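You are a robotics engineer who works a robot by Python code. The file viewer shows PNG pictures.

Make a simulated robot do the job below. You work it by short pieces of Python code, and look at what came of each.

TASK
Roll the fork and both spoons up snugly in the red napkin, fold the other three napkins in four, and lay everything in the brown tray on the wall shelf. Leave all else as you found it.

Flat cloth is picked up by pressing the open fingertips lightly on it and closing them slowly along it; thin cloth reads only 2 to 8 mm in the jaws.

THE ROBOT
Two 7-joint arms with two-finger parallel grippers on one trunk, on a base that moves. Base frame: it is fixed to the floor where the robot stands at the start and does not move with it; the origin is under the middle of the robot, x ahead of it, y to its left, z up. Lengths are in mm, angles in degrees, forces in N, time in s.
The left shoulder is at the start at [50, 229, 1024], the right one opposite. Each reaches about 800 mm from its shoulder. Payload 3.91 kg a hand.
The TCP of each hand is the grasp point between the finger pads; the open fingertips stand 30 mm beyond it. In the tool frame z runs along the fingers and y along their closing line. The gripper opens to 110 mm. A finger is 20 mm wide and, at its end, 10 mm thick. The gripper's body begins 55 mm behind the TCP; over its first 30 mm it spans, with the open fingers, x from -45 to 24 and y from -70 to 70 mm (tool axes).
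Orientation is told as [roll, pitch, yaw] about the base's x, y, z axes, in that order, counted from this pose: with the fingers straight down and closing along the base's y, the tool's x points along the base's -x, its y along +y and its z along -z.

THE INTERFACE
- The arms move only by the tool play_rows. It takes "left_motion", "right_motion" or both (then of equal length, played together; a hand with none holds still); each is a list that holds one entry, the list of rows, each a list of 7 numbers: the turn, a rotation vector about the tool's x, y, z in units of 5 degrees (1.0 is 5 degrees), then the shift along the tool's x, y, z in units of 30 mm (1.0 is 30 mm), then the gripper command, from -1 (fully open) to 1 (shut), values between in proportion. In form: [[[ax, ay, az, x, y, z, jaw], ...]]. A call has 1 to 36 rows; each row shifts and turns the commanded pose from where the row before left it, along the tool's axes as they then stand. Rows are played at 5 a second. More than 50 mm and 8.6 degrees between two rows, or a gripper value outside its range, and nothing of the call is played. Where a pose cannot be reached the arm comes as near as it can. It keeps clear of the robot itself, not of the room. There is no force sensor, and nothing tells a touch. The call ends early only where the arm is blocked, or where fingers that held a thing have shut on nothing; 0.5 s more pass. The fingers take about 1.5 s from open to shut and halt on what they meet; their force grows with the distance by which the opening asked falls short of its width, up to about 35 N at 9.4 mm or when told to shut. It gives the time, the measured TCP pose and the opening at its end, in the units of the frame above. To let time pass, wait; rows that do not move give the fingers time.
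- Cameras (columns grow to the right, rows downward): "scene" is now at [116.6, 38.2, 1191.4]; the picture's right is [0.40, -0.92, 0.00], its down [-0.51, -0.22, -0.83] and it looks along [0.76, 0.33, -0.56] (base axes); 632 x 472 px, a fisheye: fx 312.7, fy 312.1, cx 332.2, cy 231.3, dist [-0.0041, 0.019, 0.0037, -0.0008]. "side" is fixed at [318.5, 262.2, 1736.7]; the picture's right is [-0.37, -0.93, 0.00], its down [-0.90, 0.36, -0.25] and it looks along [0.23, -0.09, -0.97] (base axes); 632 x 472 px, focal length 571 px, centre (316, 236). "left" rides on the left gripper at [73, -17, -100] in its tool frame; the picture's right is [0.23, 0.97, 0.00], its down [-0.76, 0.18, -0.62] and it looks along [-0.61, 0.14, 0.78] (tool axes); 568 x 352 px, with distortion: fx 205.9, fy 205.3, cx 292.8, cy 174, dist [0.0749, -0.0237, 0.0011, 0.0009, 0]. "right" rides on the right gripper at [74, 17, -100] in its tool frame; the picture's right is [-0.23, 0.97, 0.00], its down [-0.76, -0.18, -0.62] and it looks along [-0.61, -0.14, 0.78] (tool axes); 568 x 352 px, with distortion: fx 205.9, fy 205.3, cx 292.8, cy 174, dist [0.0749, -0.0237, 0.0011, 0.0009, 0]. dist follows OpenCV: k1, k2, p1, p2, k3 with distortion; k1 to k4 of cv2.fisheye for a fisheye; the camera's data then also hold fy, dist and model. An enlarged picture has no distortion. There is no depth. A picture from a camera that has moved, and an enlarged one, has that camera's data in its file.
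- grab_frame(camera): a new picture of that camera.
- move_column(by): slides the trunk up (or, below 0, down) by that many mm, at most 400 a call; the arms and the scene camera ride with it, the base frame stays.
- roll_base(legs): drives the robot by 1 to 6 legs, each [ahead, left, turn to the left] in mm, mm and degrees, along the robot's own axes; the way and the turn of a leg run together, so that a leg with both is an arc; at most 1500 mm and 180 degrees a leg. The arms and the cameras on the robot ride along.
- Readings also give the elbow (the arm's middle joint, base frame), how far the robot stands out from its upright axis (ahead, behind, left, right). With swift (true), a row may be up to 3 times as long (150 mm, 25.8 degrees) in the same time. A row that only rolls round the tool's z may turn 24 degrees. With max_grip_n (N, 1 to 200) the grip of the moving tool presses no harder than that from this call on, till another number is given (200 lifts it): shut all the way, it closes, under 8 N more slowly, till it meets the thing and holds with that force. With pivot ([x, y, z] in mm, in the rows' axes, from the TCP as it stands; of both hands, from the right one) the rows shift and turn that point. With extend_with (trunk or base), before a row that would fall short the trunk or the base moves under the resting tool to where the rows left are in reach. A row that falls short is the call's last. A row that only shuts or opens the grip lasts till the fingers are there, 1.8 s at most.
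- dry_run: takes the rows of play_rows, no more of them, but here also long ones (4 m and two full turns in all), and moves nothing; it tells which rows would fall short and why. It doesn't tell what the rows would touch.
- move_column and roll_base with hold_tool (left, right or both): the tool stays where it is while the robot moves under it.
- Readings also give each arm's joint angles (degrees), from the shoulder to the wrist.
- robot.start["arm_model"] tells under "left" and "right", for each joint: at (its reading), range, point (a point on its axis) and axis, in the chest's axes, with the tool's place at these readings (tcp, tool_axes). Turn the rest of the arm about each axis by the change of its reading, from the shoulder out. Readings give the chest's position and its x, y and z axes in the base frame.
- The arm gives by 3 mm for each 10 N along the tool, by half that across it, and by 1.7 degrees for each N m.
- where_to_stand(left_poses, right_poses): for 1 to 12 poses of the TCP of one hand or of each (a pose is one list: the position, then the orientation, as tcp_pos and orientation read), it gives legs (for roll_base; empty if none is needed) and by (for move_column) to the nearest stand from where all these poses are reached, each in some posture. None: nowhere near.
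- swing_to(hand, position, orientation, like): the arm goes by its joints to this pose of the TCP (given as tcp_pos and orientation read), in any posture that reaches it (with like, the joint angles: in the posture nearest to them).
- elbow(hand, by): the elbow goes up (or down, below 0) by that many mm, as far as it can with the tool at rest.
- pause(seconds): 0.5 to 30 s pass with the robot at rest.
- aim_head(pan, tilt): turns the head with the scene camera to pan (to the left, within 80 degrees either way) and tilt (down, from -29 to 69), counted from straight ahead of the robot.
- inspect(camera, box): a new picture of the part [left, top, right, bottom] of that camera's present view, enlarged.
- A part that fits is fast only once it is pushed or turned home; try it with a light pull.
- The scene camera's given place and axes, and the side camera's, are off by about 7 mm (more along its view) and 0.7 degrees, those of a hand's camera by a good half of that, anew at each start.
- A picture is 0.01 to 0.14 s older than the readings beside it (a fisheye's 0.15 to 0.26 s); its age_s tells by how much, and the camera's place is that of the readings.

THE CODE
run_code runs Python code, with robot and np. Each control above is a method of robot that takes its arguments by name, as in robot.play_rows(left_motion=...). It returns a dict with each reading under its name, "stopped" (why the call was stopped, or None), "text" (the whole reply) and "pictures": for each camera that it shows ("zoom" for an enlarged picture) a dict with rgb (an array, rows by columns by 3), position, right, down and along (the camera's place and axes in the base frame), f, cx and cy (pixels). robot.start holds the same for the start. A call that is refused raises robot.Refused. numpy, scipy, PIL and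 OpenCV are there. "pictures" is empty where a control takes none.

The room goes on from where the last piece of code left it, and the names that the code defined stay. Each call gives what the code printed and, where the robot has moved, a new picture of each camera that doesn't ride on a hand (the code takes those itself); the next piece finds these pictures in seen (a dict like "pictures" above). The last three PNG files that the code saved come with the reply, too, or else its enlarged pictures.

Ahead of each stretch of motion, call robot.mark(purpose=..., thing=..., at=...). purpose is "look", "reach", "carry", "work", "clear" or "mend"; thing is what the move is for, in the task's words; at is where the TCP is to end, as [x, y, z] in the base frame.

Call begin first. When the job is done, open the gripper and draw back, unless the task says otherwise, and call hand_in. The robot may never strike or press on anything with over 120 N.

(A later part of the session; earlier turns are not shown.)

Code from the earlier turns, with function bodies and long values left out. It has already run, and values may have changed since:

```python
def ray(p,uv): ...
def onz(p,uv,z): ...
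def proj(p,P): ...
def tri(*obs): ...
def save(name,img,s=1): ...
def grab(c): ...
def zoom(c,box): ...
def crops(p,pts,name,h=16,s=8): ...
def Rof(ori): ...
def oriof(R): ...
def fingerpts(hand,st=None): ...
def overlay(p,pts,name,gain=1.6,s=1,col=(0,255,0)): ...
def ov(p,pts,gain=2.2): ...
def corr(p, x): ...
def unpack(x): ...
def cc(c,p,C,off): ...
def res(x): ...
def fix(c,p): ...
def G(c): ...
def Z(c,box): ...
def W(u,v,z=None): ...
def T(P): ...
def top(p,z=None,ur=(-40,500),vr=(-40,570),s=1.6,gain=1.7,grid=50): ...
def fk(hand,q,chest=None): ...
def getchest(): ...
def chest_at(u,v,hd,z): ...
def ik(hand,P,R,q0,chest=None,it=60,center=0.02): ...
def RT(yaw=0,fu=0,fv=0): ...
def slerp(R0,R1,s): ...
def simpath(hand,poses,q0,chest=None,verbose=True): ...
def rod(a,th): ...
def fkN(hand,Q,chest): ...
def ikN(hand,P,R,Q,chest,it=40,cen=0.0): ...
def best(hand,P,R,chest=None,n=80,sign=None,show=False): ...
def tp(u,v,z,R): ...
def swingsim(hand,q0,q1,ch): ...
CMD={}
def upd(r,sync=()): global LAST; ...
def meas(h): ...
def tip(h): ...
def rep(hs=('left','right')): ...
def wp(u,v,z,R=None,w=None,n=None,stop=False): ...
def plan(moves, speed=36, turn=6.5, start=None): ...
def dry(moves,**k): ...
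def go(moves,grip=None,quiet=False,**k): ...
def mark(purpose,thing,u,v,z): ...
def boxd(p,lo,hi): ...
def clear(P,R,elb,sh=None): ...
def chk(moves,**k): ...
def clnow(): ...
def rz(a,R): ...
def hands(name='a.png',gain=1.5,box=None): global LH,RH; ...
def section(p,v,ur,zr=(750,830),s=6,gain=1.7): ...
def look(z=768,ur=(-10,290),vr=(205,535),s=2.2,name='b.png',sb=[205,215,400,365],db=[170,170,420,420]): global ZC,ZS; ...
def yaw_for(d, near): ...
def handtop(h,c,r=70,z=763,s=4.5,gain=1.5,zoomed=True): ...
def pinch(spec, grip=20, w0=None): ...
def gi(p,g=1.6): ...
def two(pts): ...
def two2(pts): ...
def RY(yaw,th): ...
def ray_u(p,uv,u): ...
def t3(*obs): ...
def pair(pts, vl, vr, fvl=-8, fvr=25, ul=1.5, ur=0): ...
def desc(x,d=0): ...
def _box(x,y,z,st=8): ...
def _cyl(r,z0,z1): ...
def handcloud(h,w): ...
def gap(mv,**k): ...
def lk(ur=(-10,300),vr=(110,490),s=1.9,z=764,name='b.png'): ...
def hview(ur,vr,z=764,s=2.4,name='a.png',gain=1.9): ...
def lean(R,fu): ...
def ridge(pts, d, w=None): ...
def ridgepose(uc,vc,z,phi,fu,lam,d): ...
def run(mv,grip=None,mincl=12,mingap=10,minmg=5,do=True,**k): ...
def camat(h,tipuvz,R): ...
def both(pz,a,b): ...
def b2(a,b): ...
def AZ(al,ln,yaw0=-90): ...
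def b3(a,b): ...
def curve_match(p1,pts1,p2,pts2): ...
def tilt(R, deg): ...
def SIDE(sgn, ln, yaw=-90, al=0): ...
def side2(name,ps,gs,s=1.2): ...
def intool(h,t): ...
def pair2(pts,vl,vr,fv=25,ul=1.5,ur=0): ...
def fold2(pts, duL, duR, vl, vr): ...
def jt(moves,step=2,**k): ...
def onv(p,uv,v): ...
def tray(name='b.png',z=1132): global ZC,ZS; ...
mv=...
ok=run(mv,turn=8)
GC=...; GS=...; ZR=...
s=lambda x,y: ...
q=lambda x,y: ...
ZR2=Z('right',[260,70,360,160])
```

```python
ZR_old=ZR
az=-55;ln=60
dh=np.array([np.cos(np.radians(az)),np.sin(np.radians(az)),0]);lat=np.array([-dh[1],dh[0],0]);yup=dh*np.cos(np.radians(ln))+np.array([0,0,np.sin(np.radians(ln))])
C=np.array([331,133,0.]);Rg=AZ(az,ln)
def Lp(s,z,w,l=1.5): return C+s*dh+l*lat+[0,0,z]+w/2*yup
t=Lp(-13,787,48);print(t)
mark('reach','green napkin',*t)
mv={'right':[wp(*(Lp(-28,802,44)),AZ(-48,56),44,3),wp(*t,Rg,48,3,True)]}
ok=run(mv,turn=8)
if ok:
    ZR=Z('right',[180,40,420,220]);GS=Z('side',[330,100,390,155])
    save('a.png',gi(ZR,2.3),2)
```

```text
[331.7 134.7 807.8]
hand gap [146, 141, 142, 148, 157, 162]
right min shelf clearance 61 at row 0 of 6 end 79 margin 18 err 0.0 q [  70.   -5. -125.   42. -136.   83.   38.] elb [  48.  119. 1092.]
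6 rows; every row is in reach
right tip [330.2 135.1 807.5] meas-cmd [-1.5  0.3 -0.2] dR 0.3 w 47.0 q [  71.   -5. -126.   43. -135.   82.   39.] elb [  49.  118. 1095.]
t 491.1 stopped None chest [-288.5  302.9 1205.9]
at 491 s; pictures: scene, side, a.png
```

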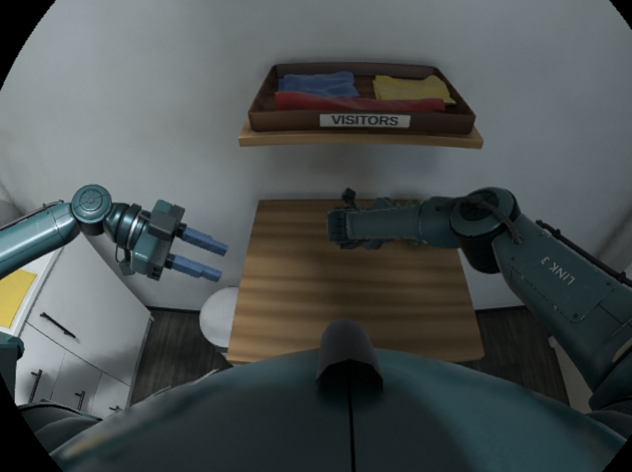

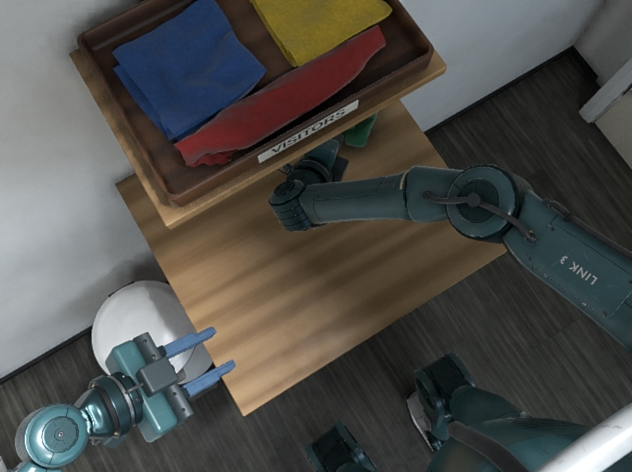

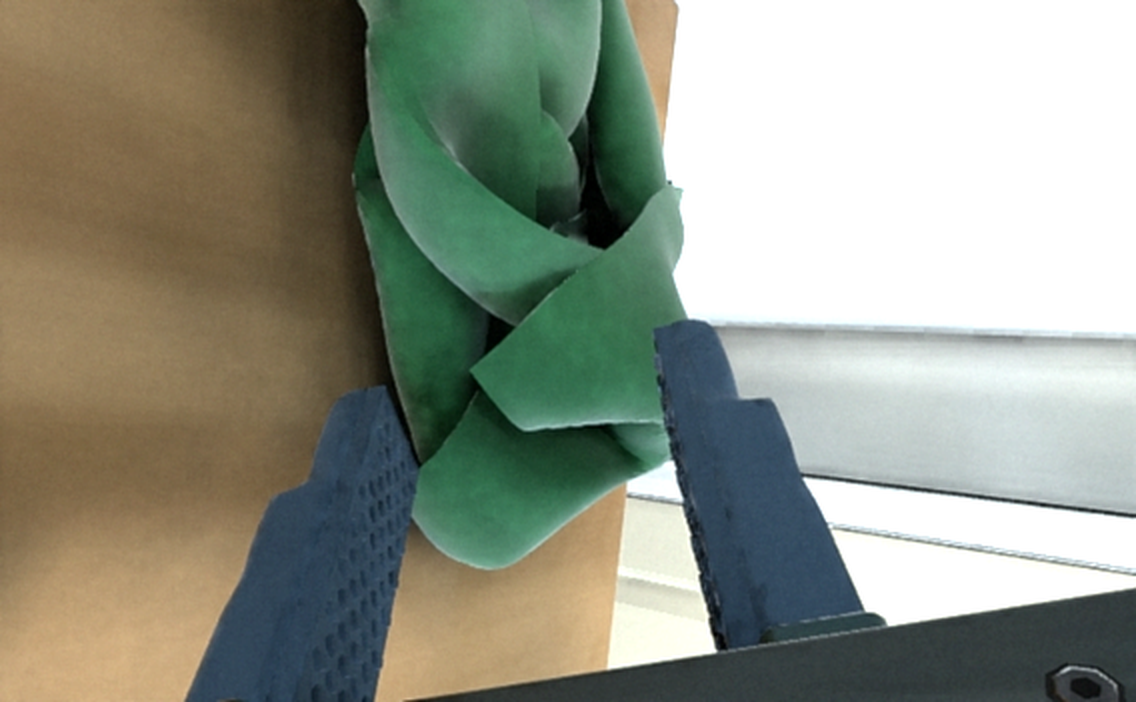

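```python
c=t3((ZR,q(471,370)),(ZR_old,q(543,324)));print(c,intool('right',c[0]))
c=t3((ZR,q(471,370)),(GC,s(277,445)));print(c,intool('right',c[0]))
c=t3((ZR,q(471,370)),(ZR_old,q(543,324)),(GC,s(277,445)));print(c,intool('right',c[0]))
f=t3((ZR,q(524,431)),(ZR_old,q(575,399)),(GC,s(368,469)));print('fold',f,intool('right',f[0]))
print('lobe edge');curve_match(ZR,[q(425,463),q(450,430),q(478,393)],GC,[s(277,565),s(274,545),s(278,515),s(292,487),s(315,463)])
print('left lobe');curve_match(ZR,[q(515,325),q(480,300),q(440,265),q(400,210)],ZR_old,[q(590,320),q(573,303),q(555,275),q(535,230),q(525,180),q(528,120)])
print(T(fingerpts('right')).round(0))
```

```text
(array([335.6, 125.5, 787.9]), array([0.2, 0.2])) [ -1.2 -11.4  19.3]
(array([334.3, 132.3, 790.9]), array([1.8, 1.8])) [  1.7 -12.   12.4]
(array([333.7, 131.8, 792. ]), array([1.6, 1.8, 2.4])) [  0.9 -11.   11.9]
fold (array([323.1, 110.1, 792.8]), array([1.3, 2.2, 1.4])) [-20.3  -4.4  21.5]
lobe edge
    [316.3 133.4 784.1] 0.0
    [323.1 128.9 786.1] 0.0
    [330.6 122.4 786.7] 0.9
left lobe
    [346.  113.1 788.9] 0.0
    [350.4 117.9 782.8] 0.0
    [355.5 129.  780.5] 0.0
    [363.4 140.2 779.3] 0.0
[[345. 131. 828.]
 [348. 127. 836.]
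 [332. 115. 836.]
 [329. 120. 828.]
 [332. 151. 787.]
 [329. 155. 779.]
 [312. 143. 779.]
 [315. 139. 787.]]
at 491 s; pictures: none, as the robot has not moved
```

```python
t=Lp(22,798,40,1.5)
mark('reach','green napkin',*t)
mv={'right':[wp(*Lp(3,781,48,2.5),Rg,48,2),wp(*Lp(19,781,48,2),Rg,48,2),wp(*t,Rg,40,3,True)]}
ok=run(mv,turn=8)
if ok:
    ZR=Z('right',[180,40,420,220])
    save('a.png',gi(ZR,2.3),2)
```

```text
hand gap [170, 179, 188, 193, 192, 190, 188]
right min shelf clearance 68 at row 6 of 7 end 68 margin 18 err 0.0 q [  71.   -3. -124.   40. -137.   80.   35.] elb [  51.  105. 1096.]
7 rows; every row is in reach
right tip [349.6 108.1 816. ] meas-cmd [-1.2  0.3  0.7] dR 0.3 w 40.0 q [  72.   -2. -126.   41. -135.   80.   36.] elb [  53.  105. 1100.]
t 492.9 stopped None chest [-288.5  303.  1205.9]
at 493 s; pictures: scene, side, a.png
```

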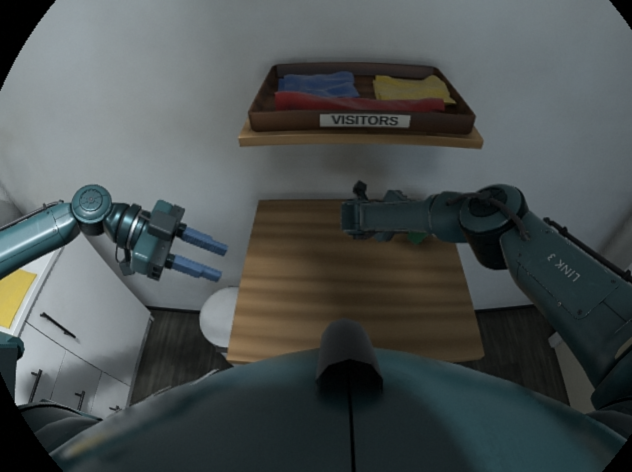

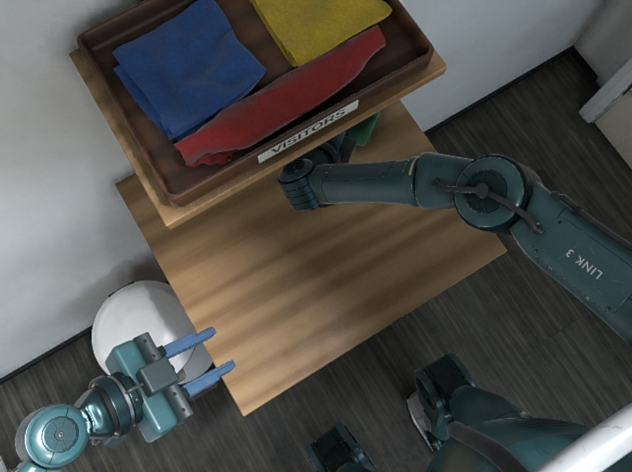

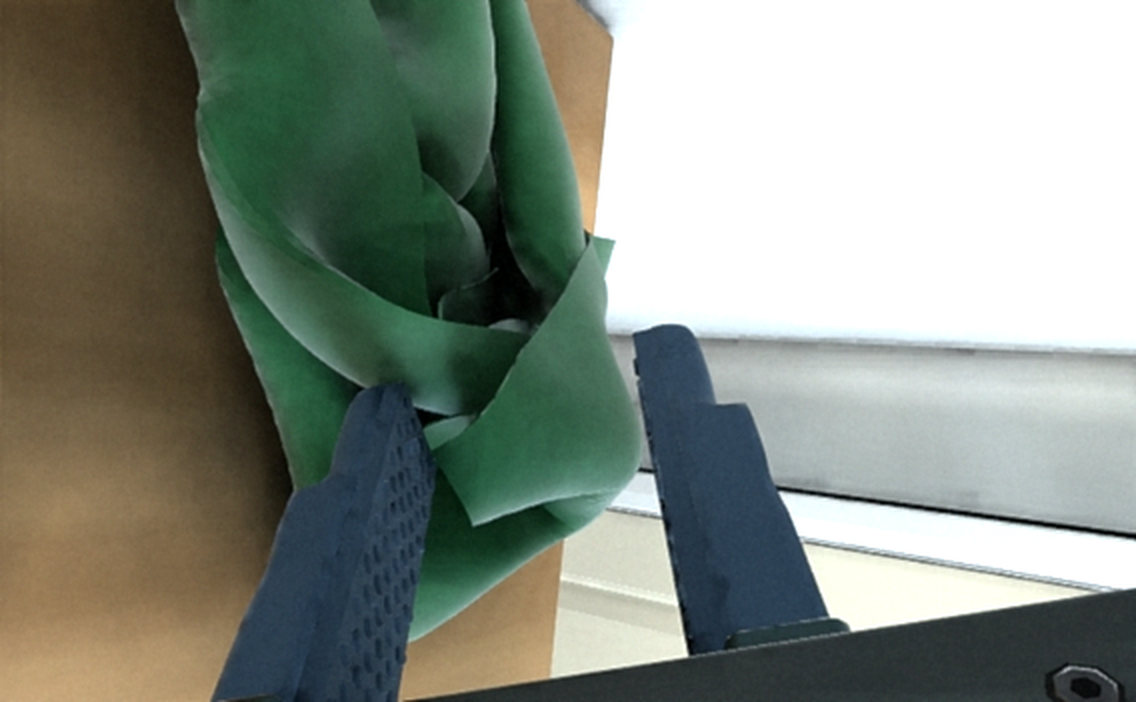

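```python
ZR2=Z('right',[235,100,345,190]);save('a.png',gi(ZR2,3.0),2)
GS=Z('side',[330,100,390,155]);GC2=Z('scene',[380,190,450,250])
side2('b.png',[GC2,GS],[2.3,1.9],1)
LH=G('left');save('c.png',gi(LH,1.5),2)
print(proj(LH,W(340,120,800)[None]))
```

```text
b.png offsets [   0  632 1264] scale 1
[[387.7 103.8]]
at 493 s; pictures: a.png, b.png, c.png
```

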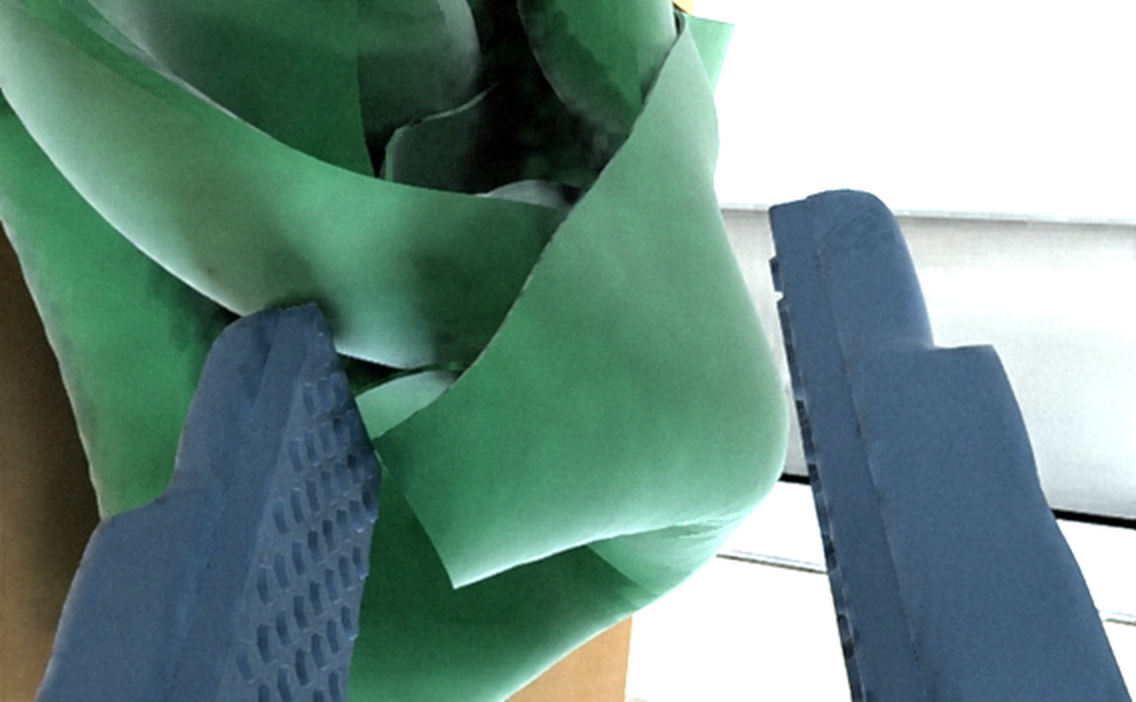

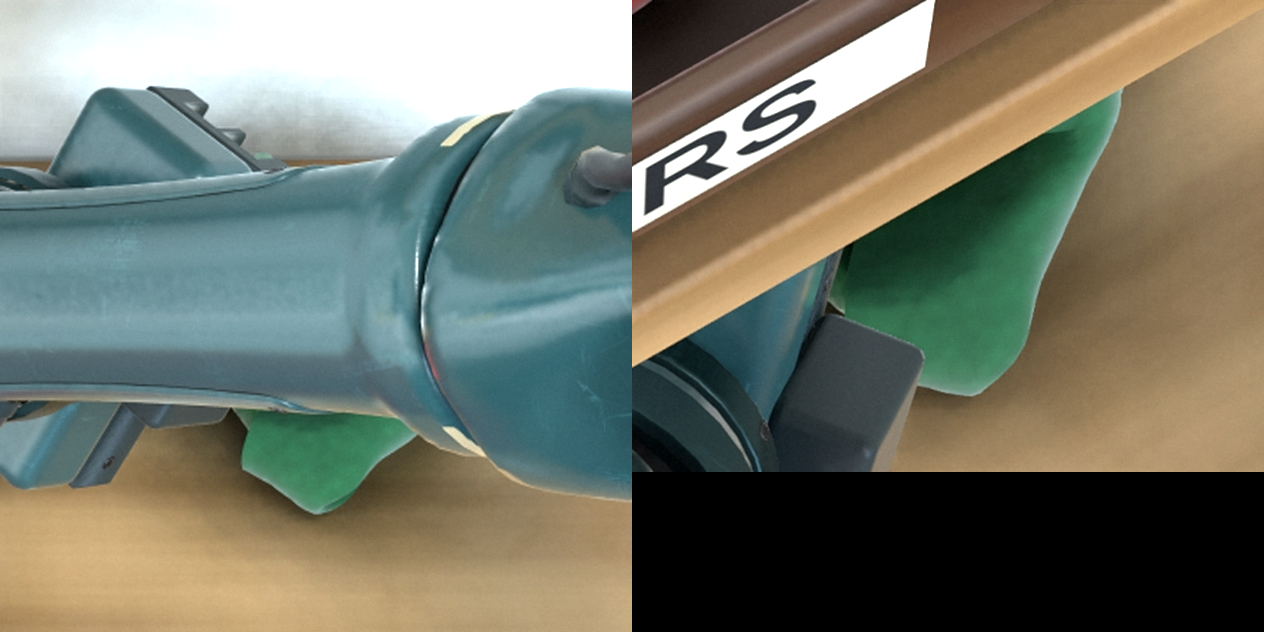

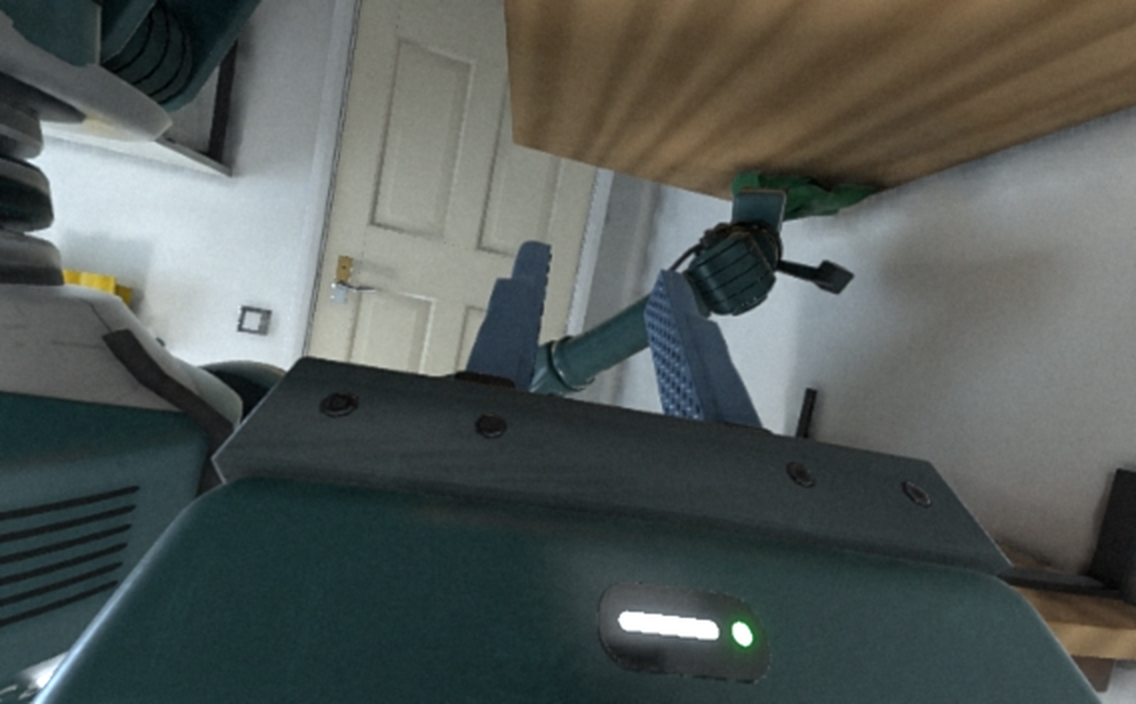

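```python
ZR_prev=ZR2
def tmove(h,dx,dy,dz):
    P,R,w=CMD[h];return T(P+30*R[:,2]+R@np.array([dx,dy,dz],float))
P,R,w=CMD['right'];print('tool axes in table',[np.round(T(P+100*R[:,i])-T(P)) for i in range(3)])
t=tmove('right',-10,-3,3)
mark('reach','green napkin',*t)
ok=run({'right':[wp(*t,None,40,3,True)]})
ZR2=Z('right',[235,100,345,190]);save('a.png',gi(ZR2,3.0),2)
```

```text
tool axes in table [array([82., 57., -0.]), array([ 29., -41.,  87.]), array([ 50., -71., -50.])]
hand gap [189, 191, 191]
right min shelf clearance 68 at row 0 of 3 end 70 margin 21 err 0.0 q [  72.   -1. -126.   44. -136.   80.   38.] elb [  53.   96. 1099.]
3 rows; every row is in reach
right tip [341.4 101.6 811.8] meas-cmd [-1.7  0.5  0.6] dR 0.3 w 40.0 q [  73.   -0. -127.   45. -136.   80.   38.] elb [  54.   94. 1102.]
t 493.8 stopped None chest [-288.5  302.9 1205.9]
at 494 s; pictures: scene, side, a.png
```

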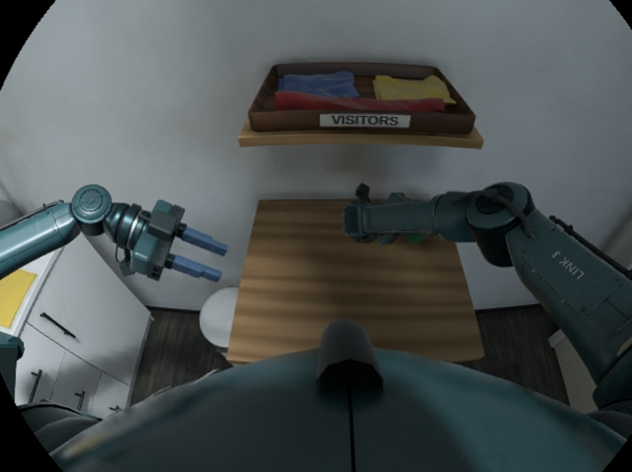

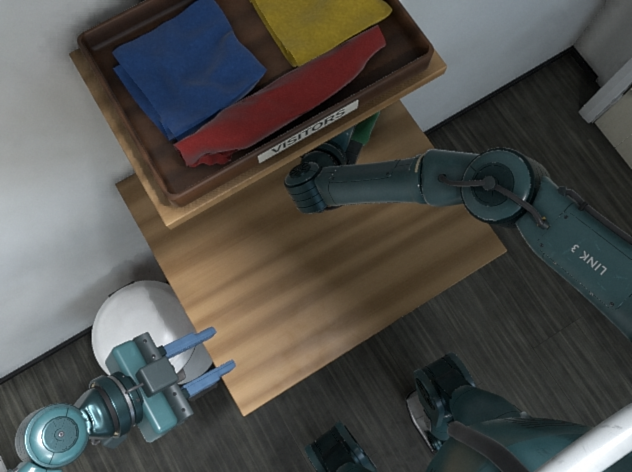

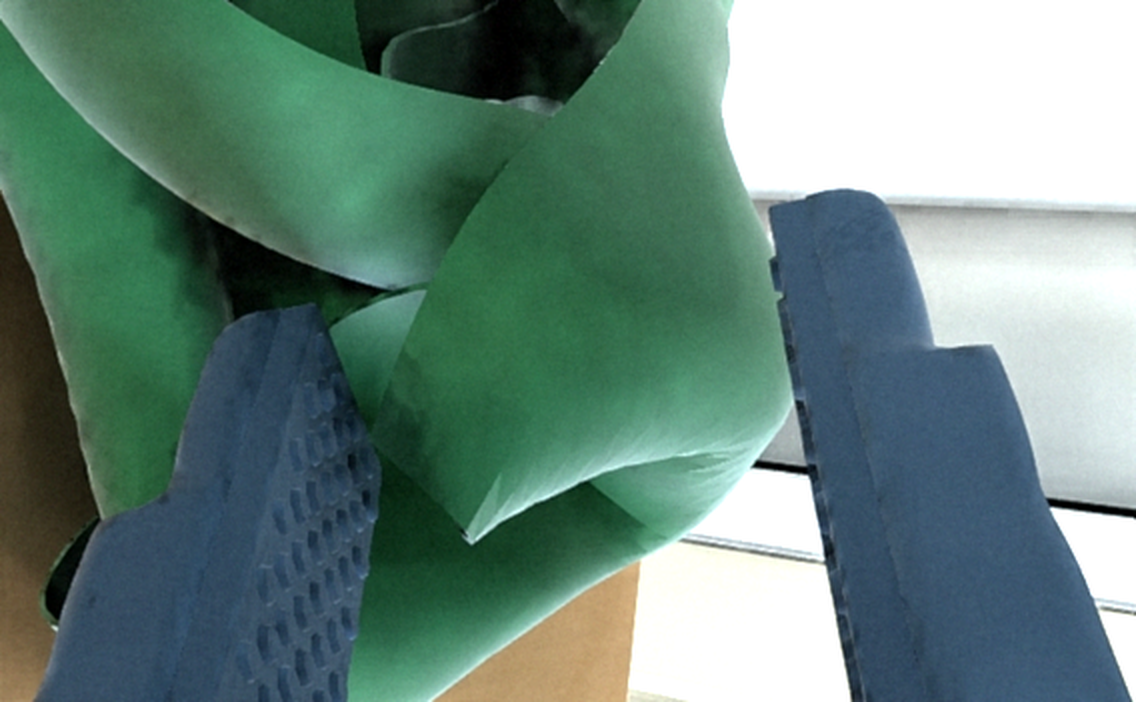

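```python
t=tmove('right',1,-4,3)
mark('mend','green napkin',*t)
ok=run({'right':[wp(*t,None,49,3,True)]})
ZR2=Z('right',[225,100,355,200]);save('a.png',gi(ZR2,3.0),2)
```

```text
hand gap [192, 193, 194]
right min shelf clearance 70 at row 0 of 3 end 73 margin 21 err 0.0 q [  71.   -2. -126.   42. -136.   80.   37.] elb [  51.  100. 1095.]
3 rows; every row is in reach
right tip [342.6 101.6 807. ] meas-cmd [-1.7  0.5  0.7] dR 0.2 w 49.0 q [  72.   -1. -127.   43. -136.   80.   38.] elb [  52.   98. 1097.]
t 494.6 stopped None chest [-288.5  303.  1205.9]
at 495 s; pictures: scene, side, a.png
```

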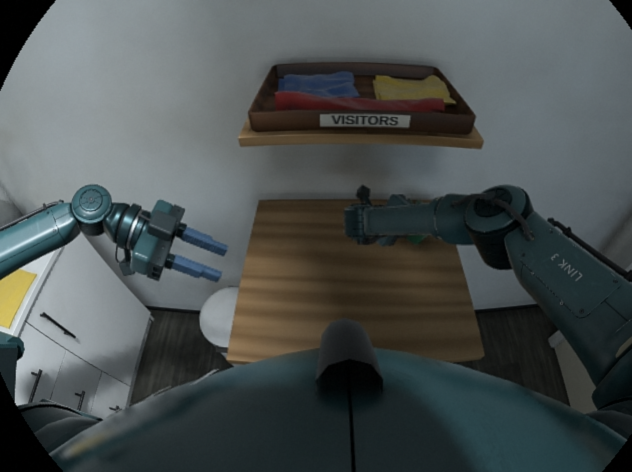

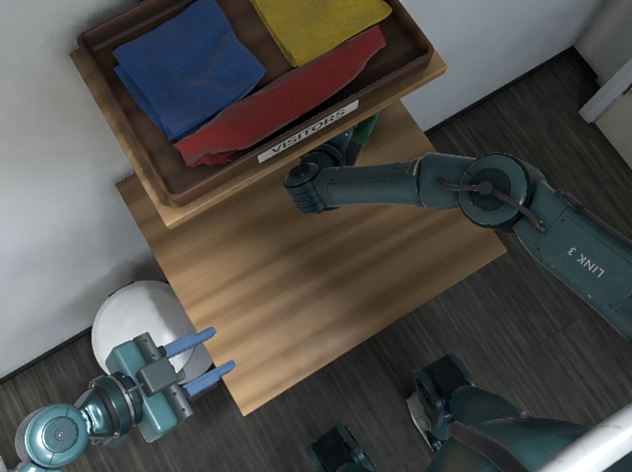

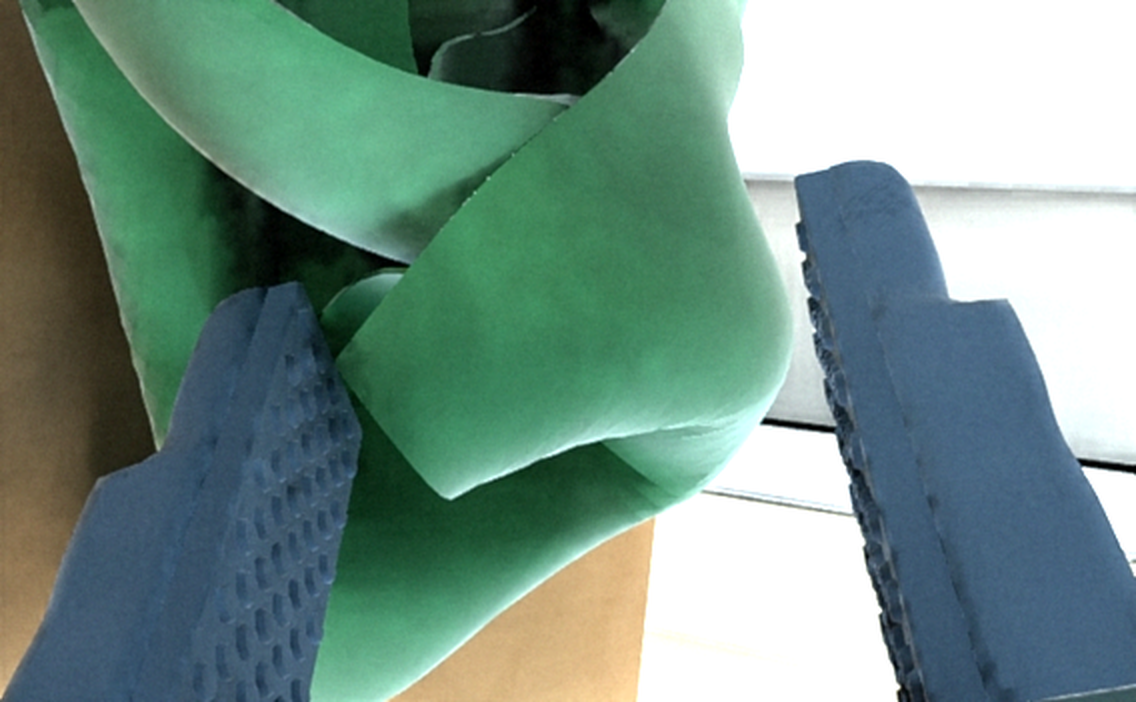

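```python
P,R,w=CMD['right'];Lpt=T(P+30*R[:,2]-w/2*R[:,1]);print('L',Lpt)
def aboutL(L,R,w): return T(W(*L)+w/2*R[:,1])
L1=Lpt-3*dh+[0,0,-4]
R1=AZ(az,42);R2=AZ(az,24)
t=aboutL(L1,R2,34)
mark('reach','green napkin',*t)
mv={'right':[wp(*aboutL(Lpt-2*dh+[0,0,-3],R1,42),R1,42,3),wp(*t,R2,34,3,True)]}
ok=run(mv,turn=8)
ZR2=Z('right',[225,90,355,190]);save('a.png',gi(ZR2,3.0),2)
```

```text
L [337.2 111.1 785. ]
hand gap [195, 203, 217, 239, 266, 279]
right min shelf clearance 17 at row 5 of 6 end 17 margin 23 err 0.0 q [  74.   10. -108.   43. -112.   67.   10.] elb [  58.   38. 1116.]
6 rows; every row is in reach
right tip [343.8 101.7 788.5] meas-cmd [-0.5  0.8  0.5] dR 0.0 w 33.6 q [  75.   10. -109.   44. -111.   66.   11.] elb [  58.   38. 1118.]
t 496.3 stopped None chest [-288.5  303.  1205.9]
at 496 s; pictures: scene, side, a.png
```

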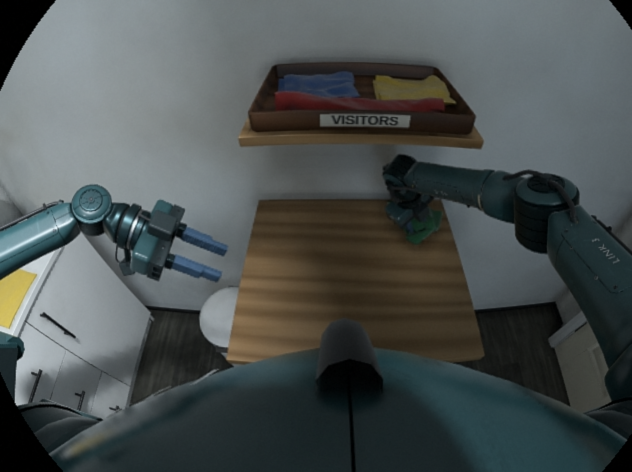

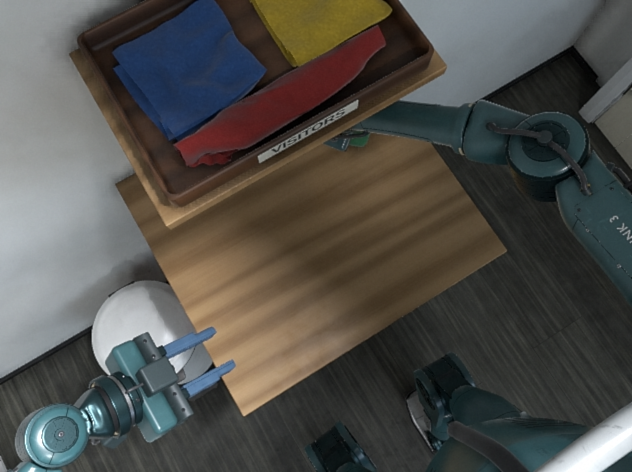

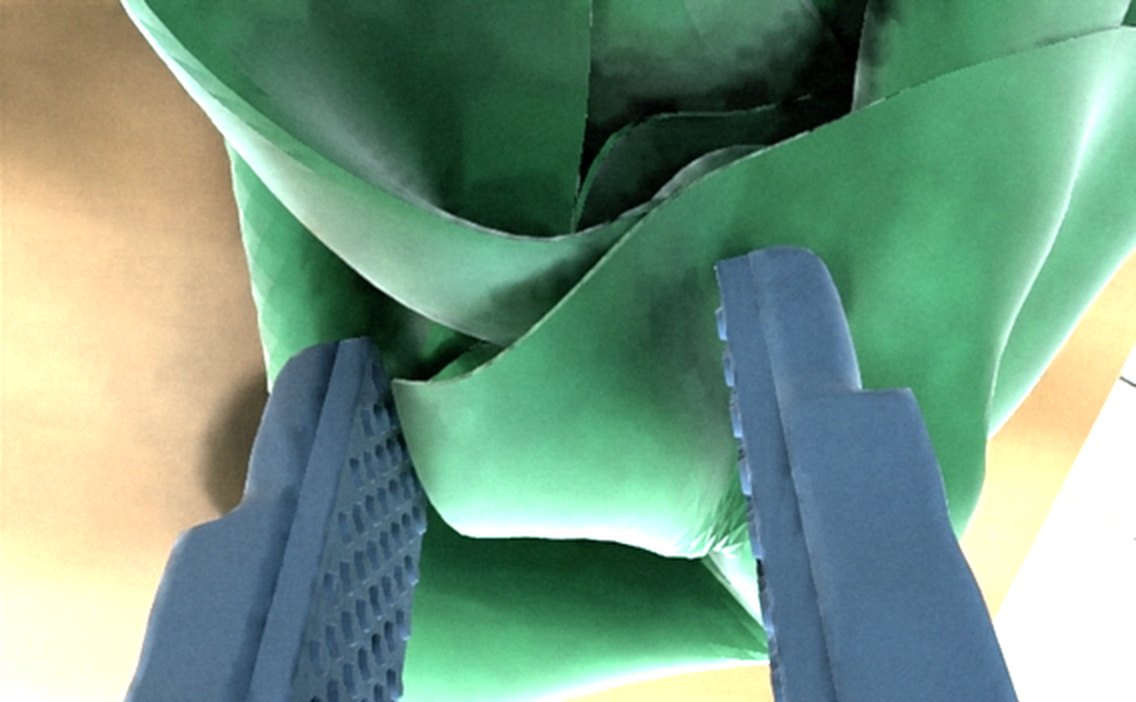

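```python
L2=L1+[0,0,-3]
t=aboutL(L2,R2,18)
mv={'right':[wp(*aboutL(L2,R2,31),R2,31,1),wp(*t,R2,18,4,True)]}
ok=run(mv,turn=8)
ZR2=Z('right',[225,90,355,190]);save('a.png',gi(ZR2,2.6),2)
```

```text
hand gap [277, 275, 273, 272, 271]
right min shelf clearance 19 at row 0 of 5 end 22 margin 33 err 0.0 q [  74.   10. -109.   43. -112.   66.   12.] elb [  57.   41. 1114.]
5 rows; every row is in reach
right tip [339.  107.7 781.6] meas-cmd [-1.2  0.9 -0.1] dR 0.0 w 15.7 q [  74.   10. -109.   44. -112.   66.   12.] elb [  57.   40. 1114.]
t 498.1 stopped None chest [-288.5  303.  1205.9]
at 498 s; pictures: scene, side, a.png
```

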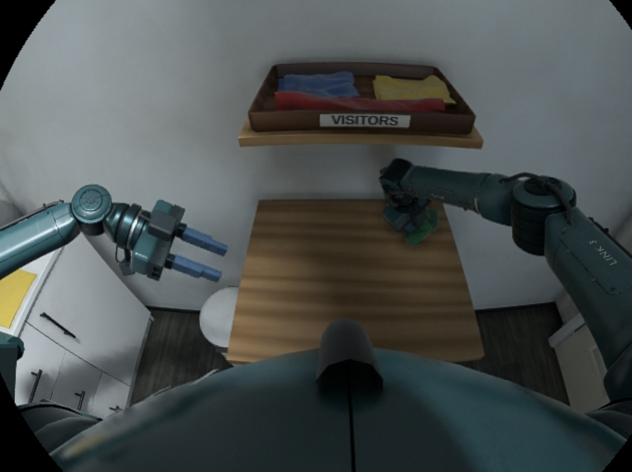

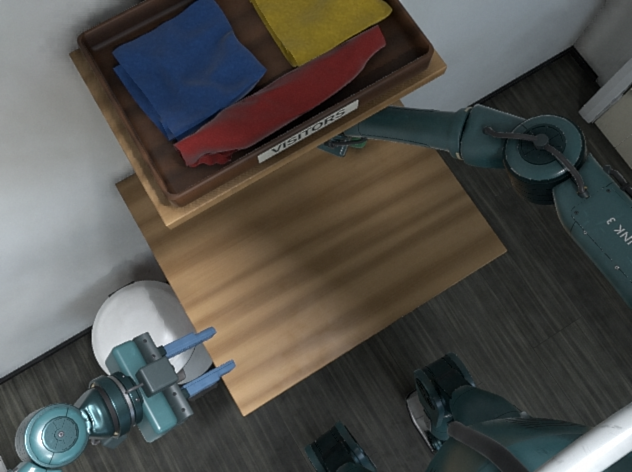

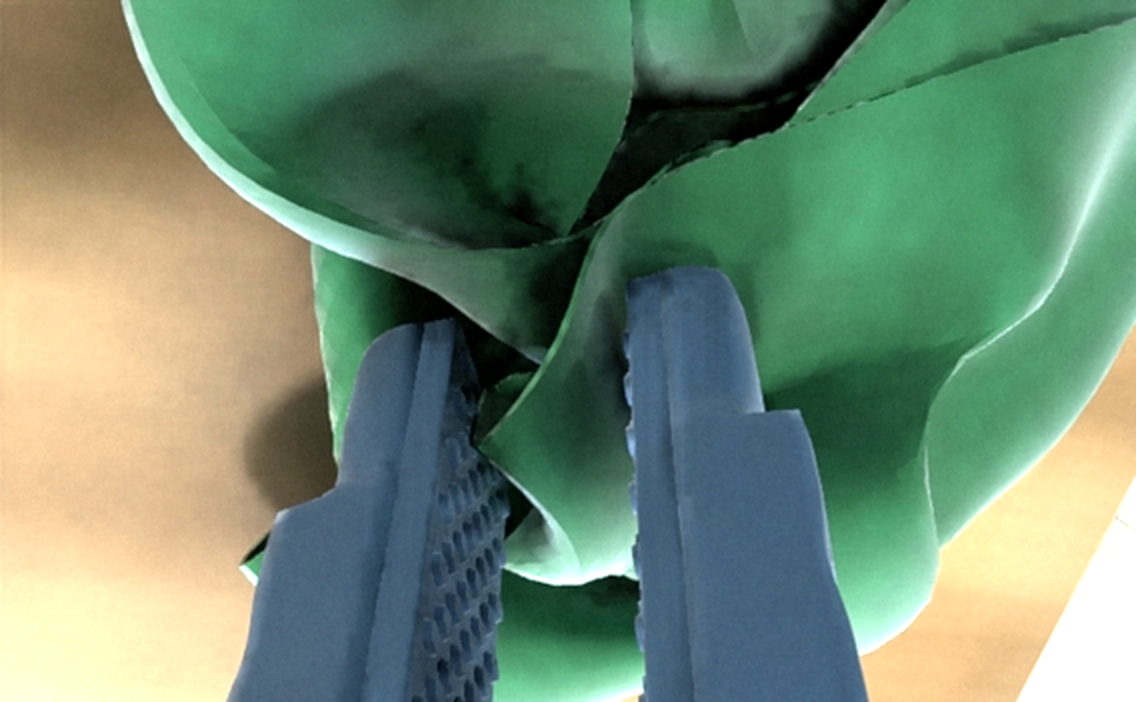

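```python
t=aboutL(L2+[0,0,1],R2,5)
r=go({'right':[wp(*t,R2,0,3,True),wp(*t,R2,0,1)]},grip=25)
ZR2=Z('right',[225,90,355,190]);save('a.png',gi(ZR2,2.6),2)
```

```text
right tip [334.9 112.2 780.3] meas-cmd [-1.8  0.5  0.2] dR 0.1 w 2.0 q [  74.   10. -109.   45. -112.   67.   13.] elb [  58.   40. 1115.]
t 499.4 stopped None chest [-288.5  303.  1205.9]
at 499 s; pictures: scene, side, a.png
```

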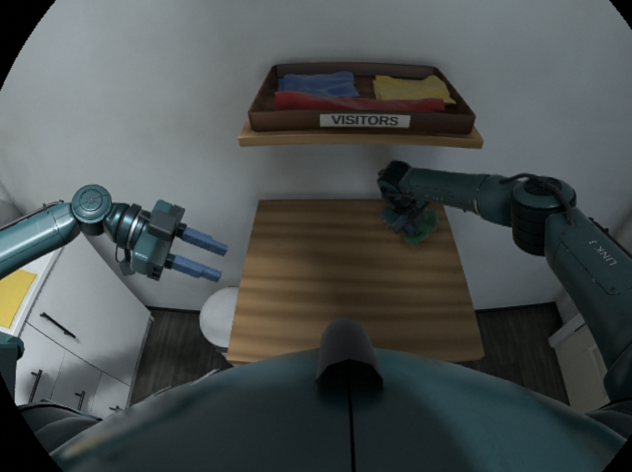

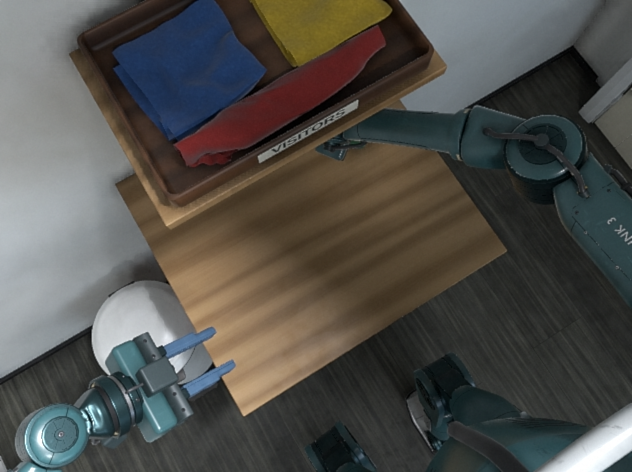

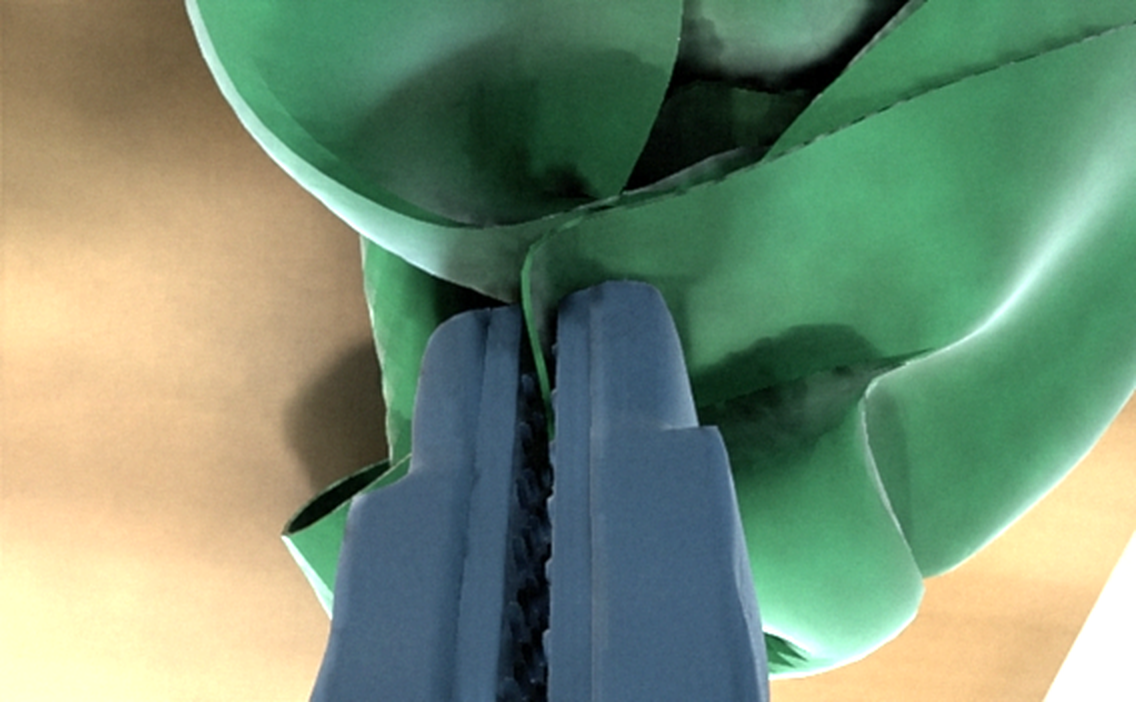

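```python
mark('carry','green napkin',85,310,1165)
mv={'right':[wp(305,128,808,AZ(-45,28,-88),None,3),wp(215,175,850,AZ(-20,26,-88),None,4),wp(125,225,930,RT(-92,14,12),None,5),wp(88,275,1060,RT(-90,3,27),None,5),wp(85,310,1165,RT(-90,0,33),None,6,True)]}
ok=run(mv,turn=8)
if ok:
    ZC=Z('scene',[240,100,420,360]);ZS=Z('side',[200,200,420,365])
    side2('a.png',[ZC,ZS],[1.8,1.6],1)
    hands('b.png',1.4)
```

```text
hand gap [254, 242, 229, 224, 220, 204, 184, 182, 179, 180, 185, 192, 206, 217, 208, 205, 205, 208, 215, 224, 229, 231, 232]
right min shelf clearance 20 at row 1 of 23 end 100 margin 21 err 0.0 q [109.  37. -84. 113. -63.  67. -12.] elb [   9.  -95. 1291.]
23 rows; every row is in reach
right tip [  84.4  309.5 1166.5] meas-cmd [-0.6 -0.4  1.5] dR 0.2 w 2.0 q [111.  37. -86. 112. -61.  67. -13.] elb [   5.  -95. 1299.]
t 504.4 stopped None chest [-288.5  302.9 1204.3]
a.png offsets [   0  632 1264] scale 1
at 505 s; pictures: scene, side, a.png, b.png
```

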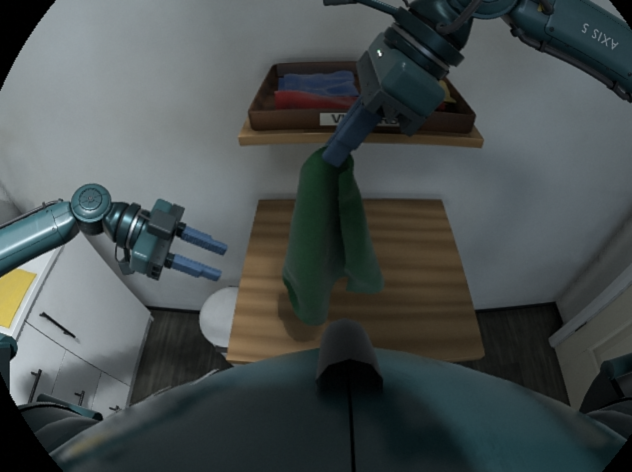

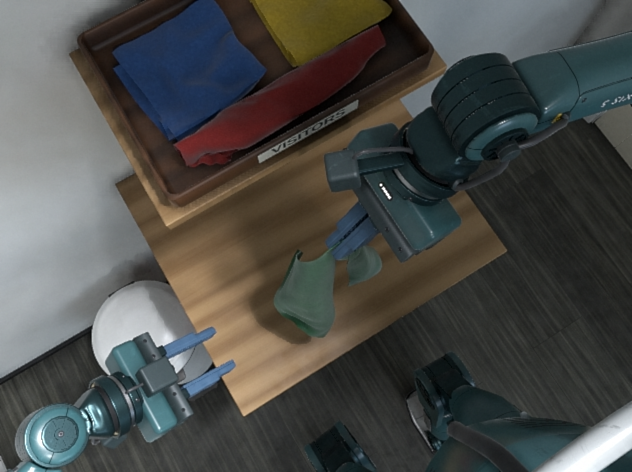

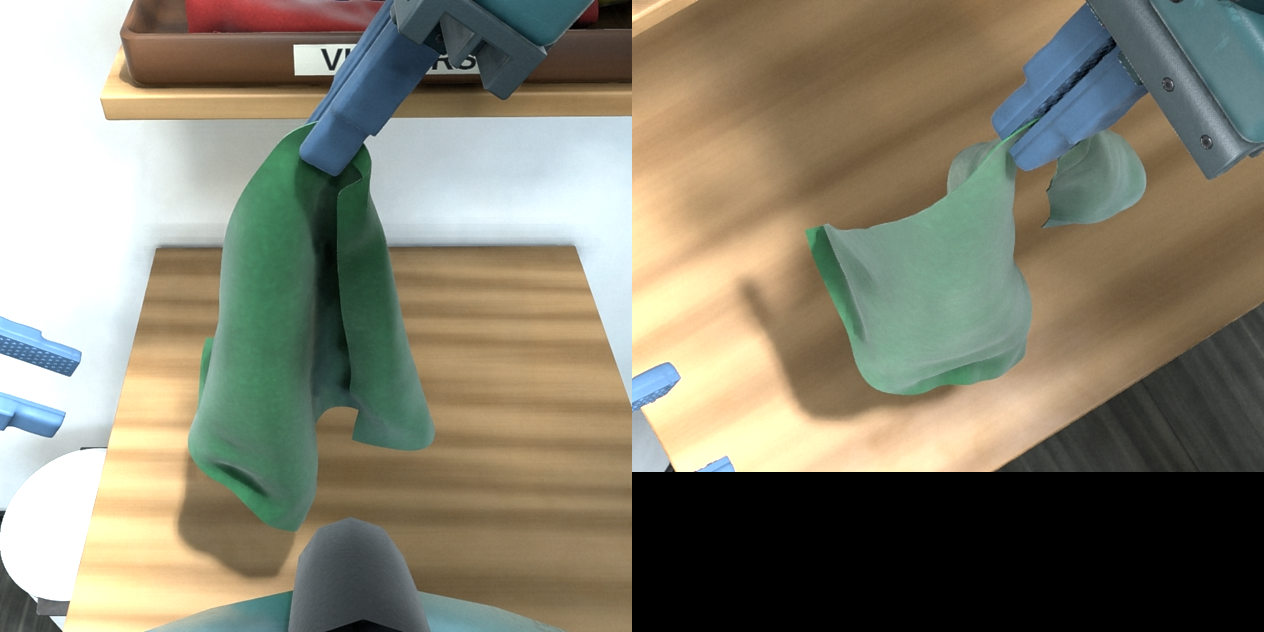

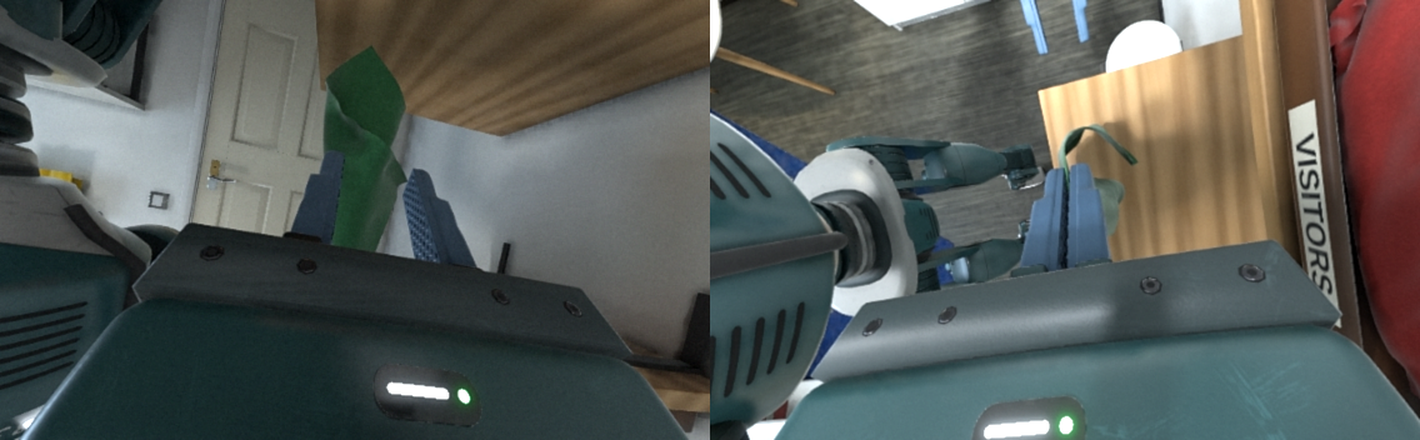

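```python
ZC=Z('scene',[265,200,345,330]);ZS=Z('side',[255,235,345,345])
ZL=Z('left',[230,20,360,210]);ZR=Z('right',[270,85,370,165])
side2('a.png',[ZC,ZS],[2.0,1.7],1)
side2('b.png',[ZL,ZR],[3.0,1.6],1.25)
```

```text
a.png offsets [   0  632 1264] scale 1
b.png offsets [   0  568 1136] scale 1.25
at 509 s; pictures: a.png, b.png
```

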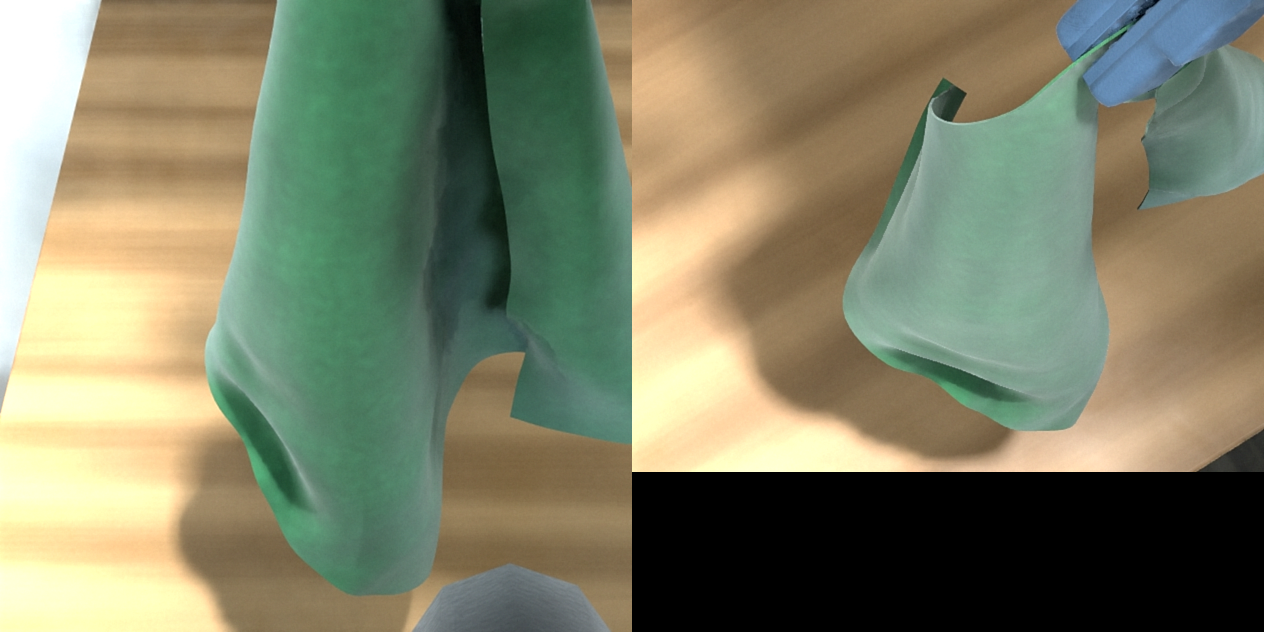

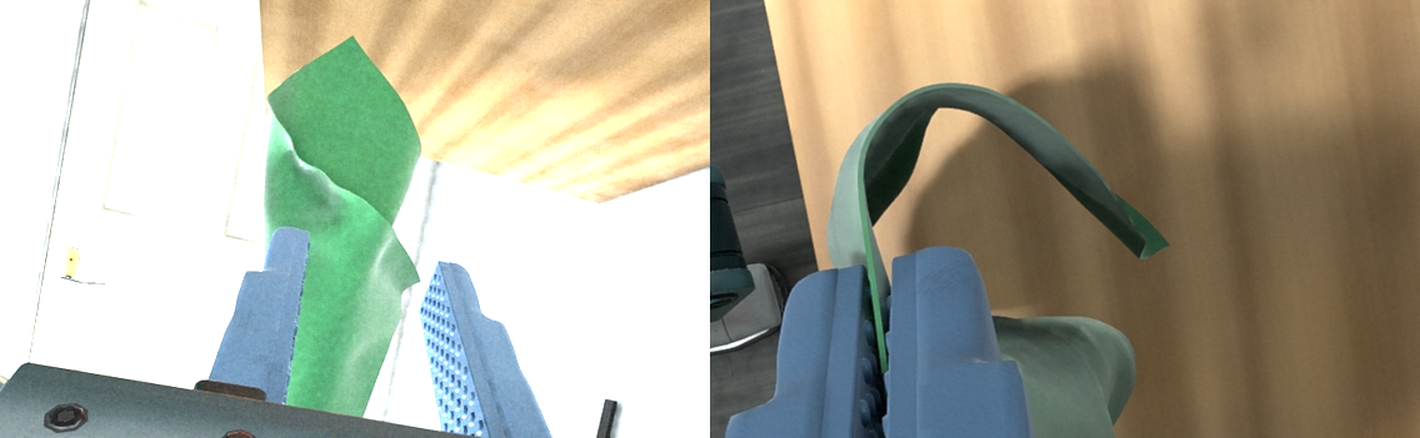

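```python
print('corner',t3((ZS,(966-632,92)),(ZL,(420/1.25,282/1.25)),(ZR,((1169-710)/1.25,245/1.25))))
print('corner b',t3((ZS,(943-632,78)),(ZL,(420/1.25,282/1.25)),(ZR,((1169-710)/1.25,245/1.25))))
print('kink',t3((ZS,(966-632,92)),(ZL,(403/1.25,290/1.25)),(ZR,((1145-710)/1.25,260/1.25))))
ZS=Z('side',[270,235,320,285]);ZL=Z('left',[290,100,350,170]);ZR=Z('right',[320,105,360,145]);ZC=Z('scene',[265,200,345,330])
side2('a.png',[ZS,ZC],[2.0,2.0],1)
side2('b.png',[ZL,ZR],[2.4,1.9],1.25)
```

```text
corner (array([140.5, 326. , 957.1]), array([4.3, 1.2, 3.1]))
corner b (array([143. , 327.7, 957.7]), array([1.7, 1.6, 1.1]))
kink (array([134.1, 324.3, 964.4]), array([1.6, 1.8, 1.5]))
a.png offsets [   0  632 1264] scale 1
b.png offsets [   0  568 1136] scale 1.25
at 513 s; pictures: a.png, b.png
```

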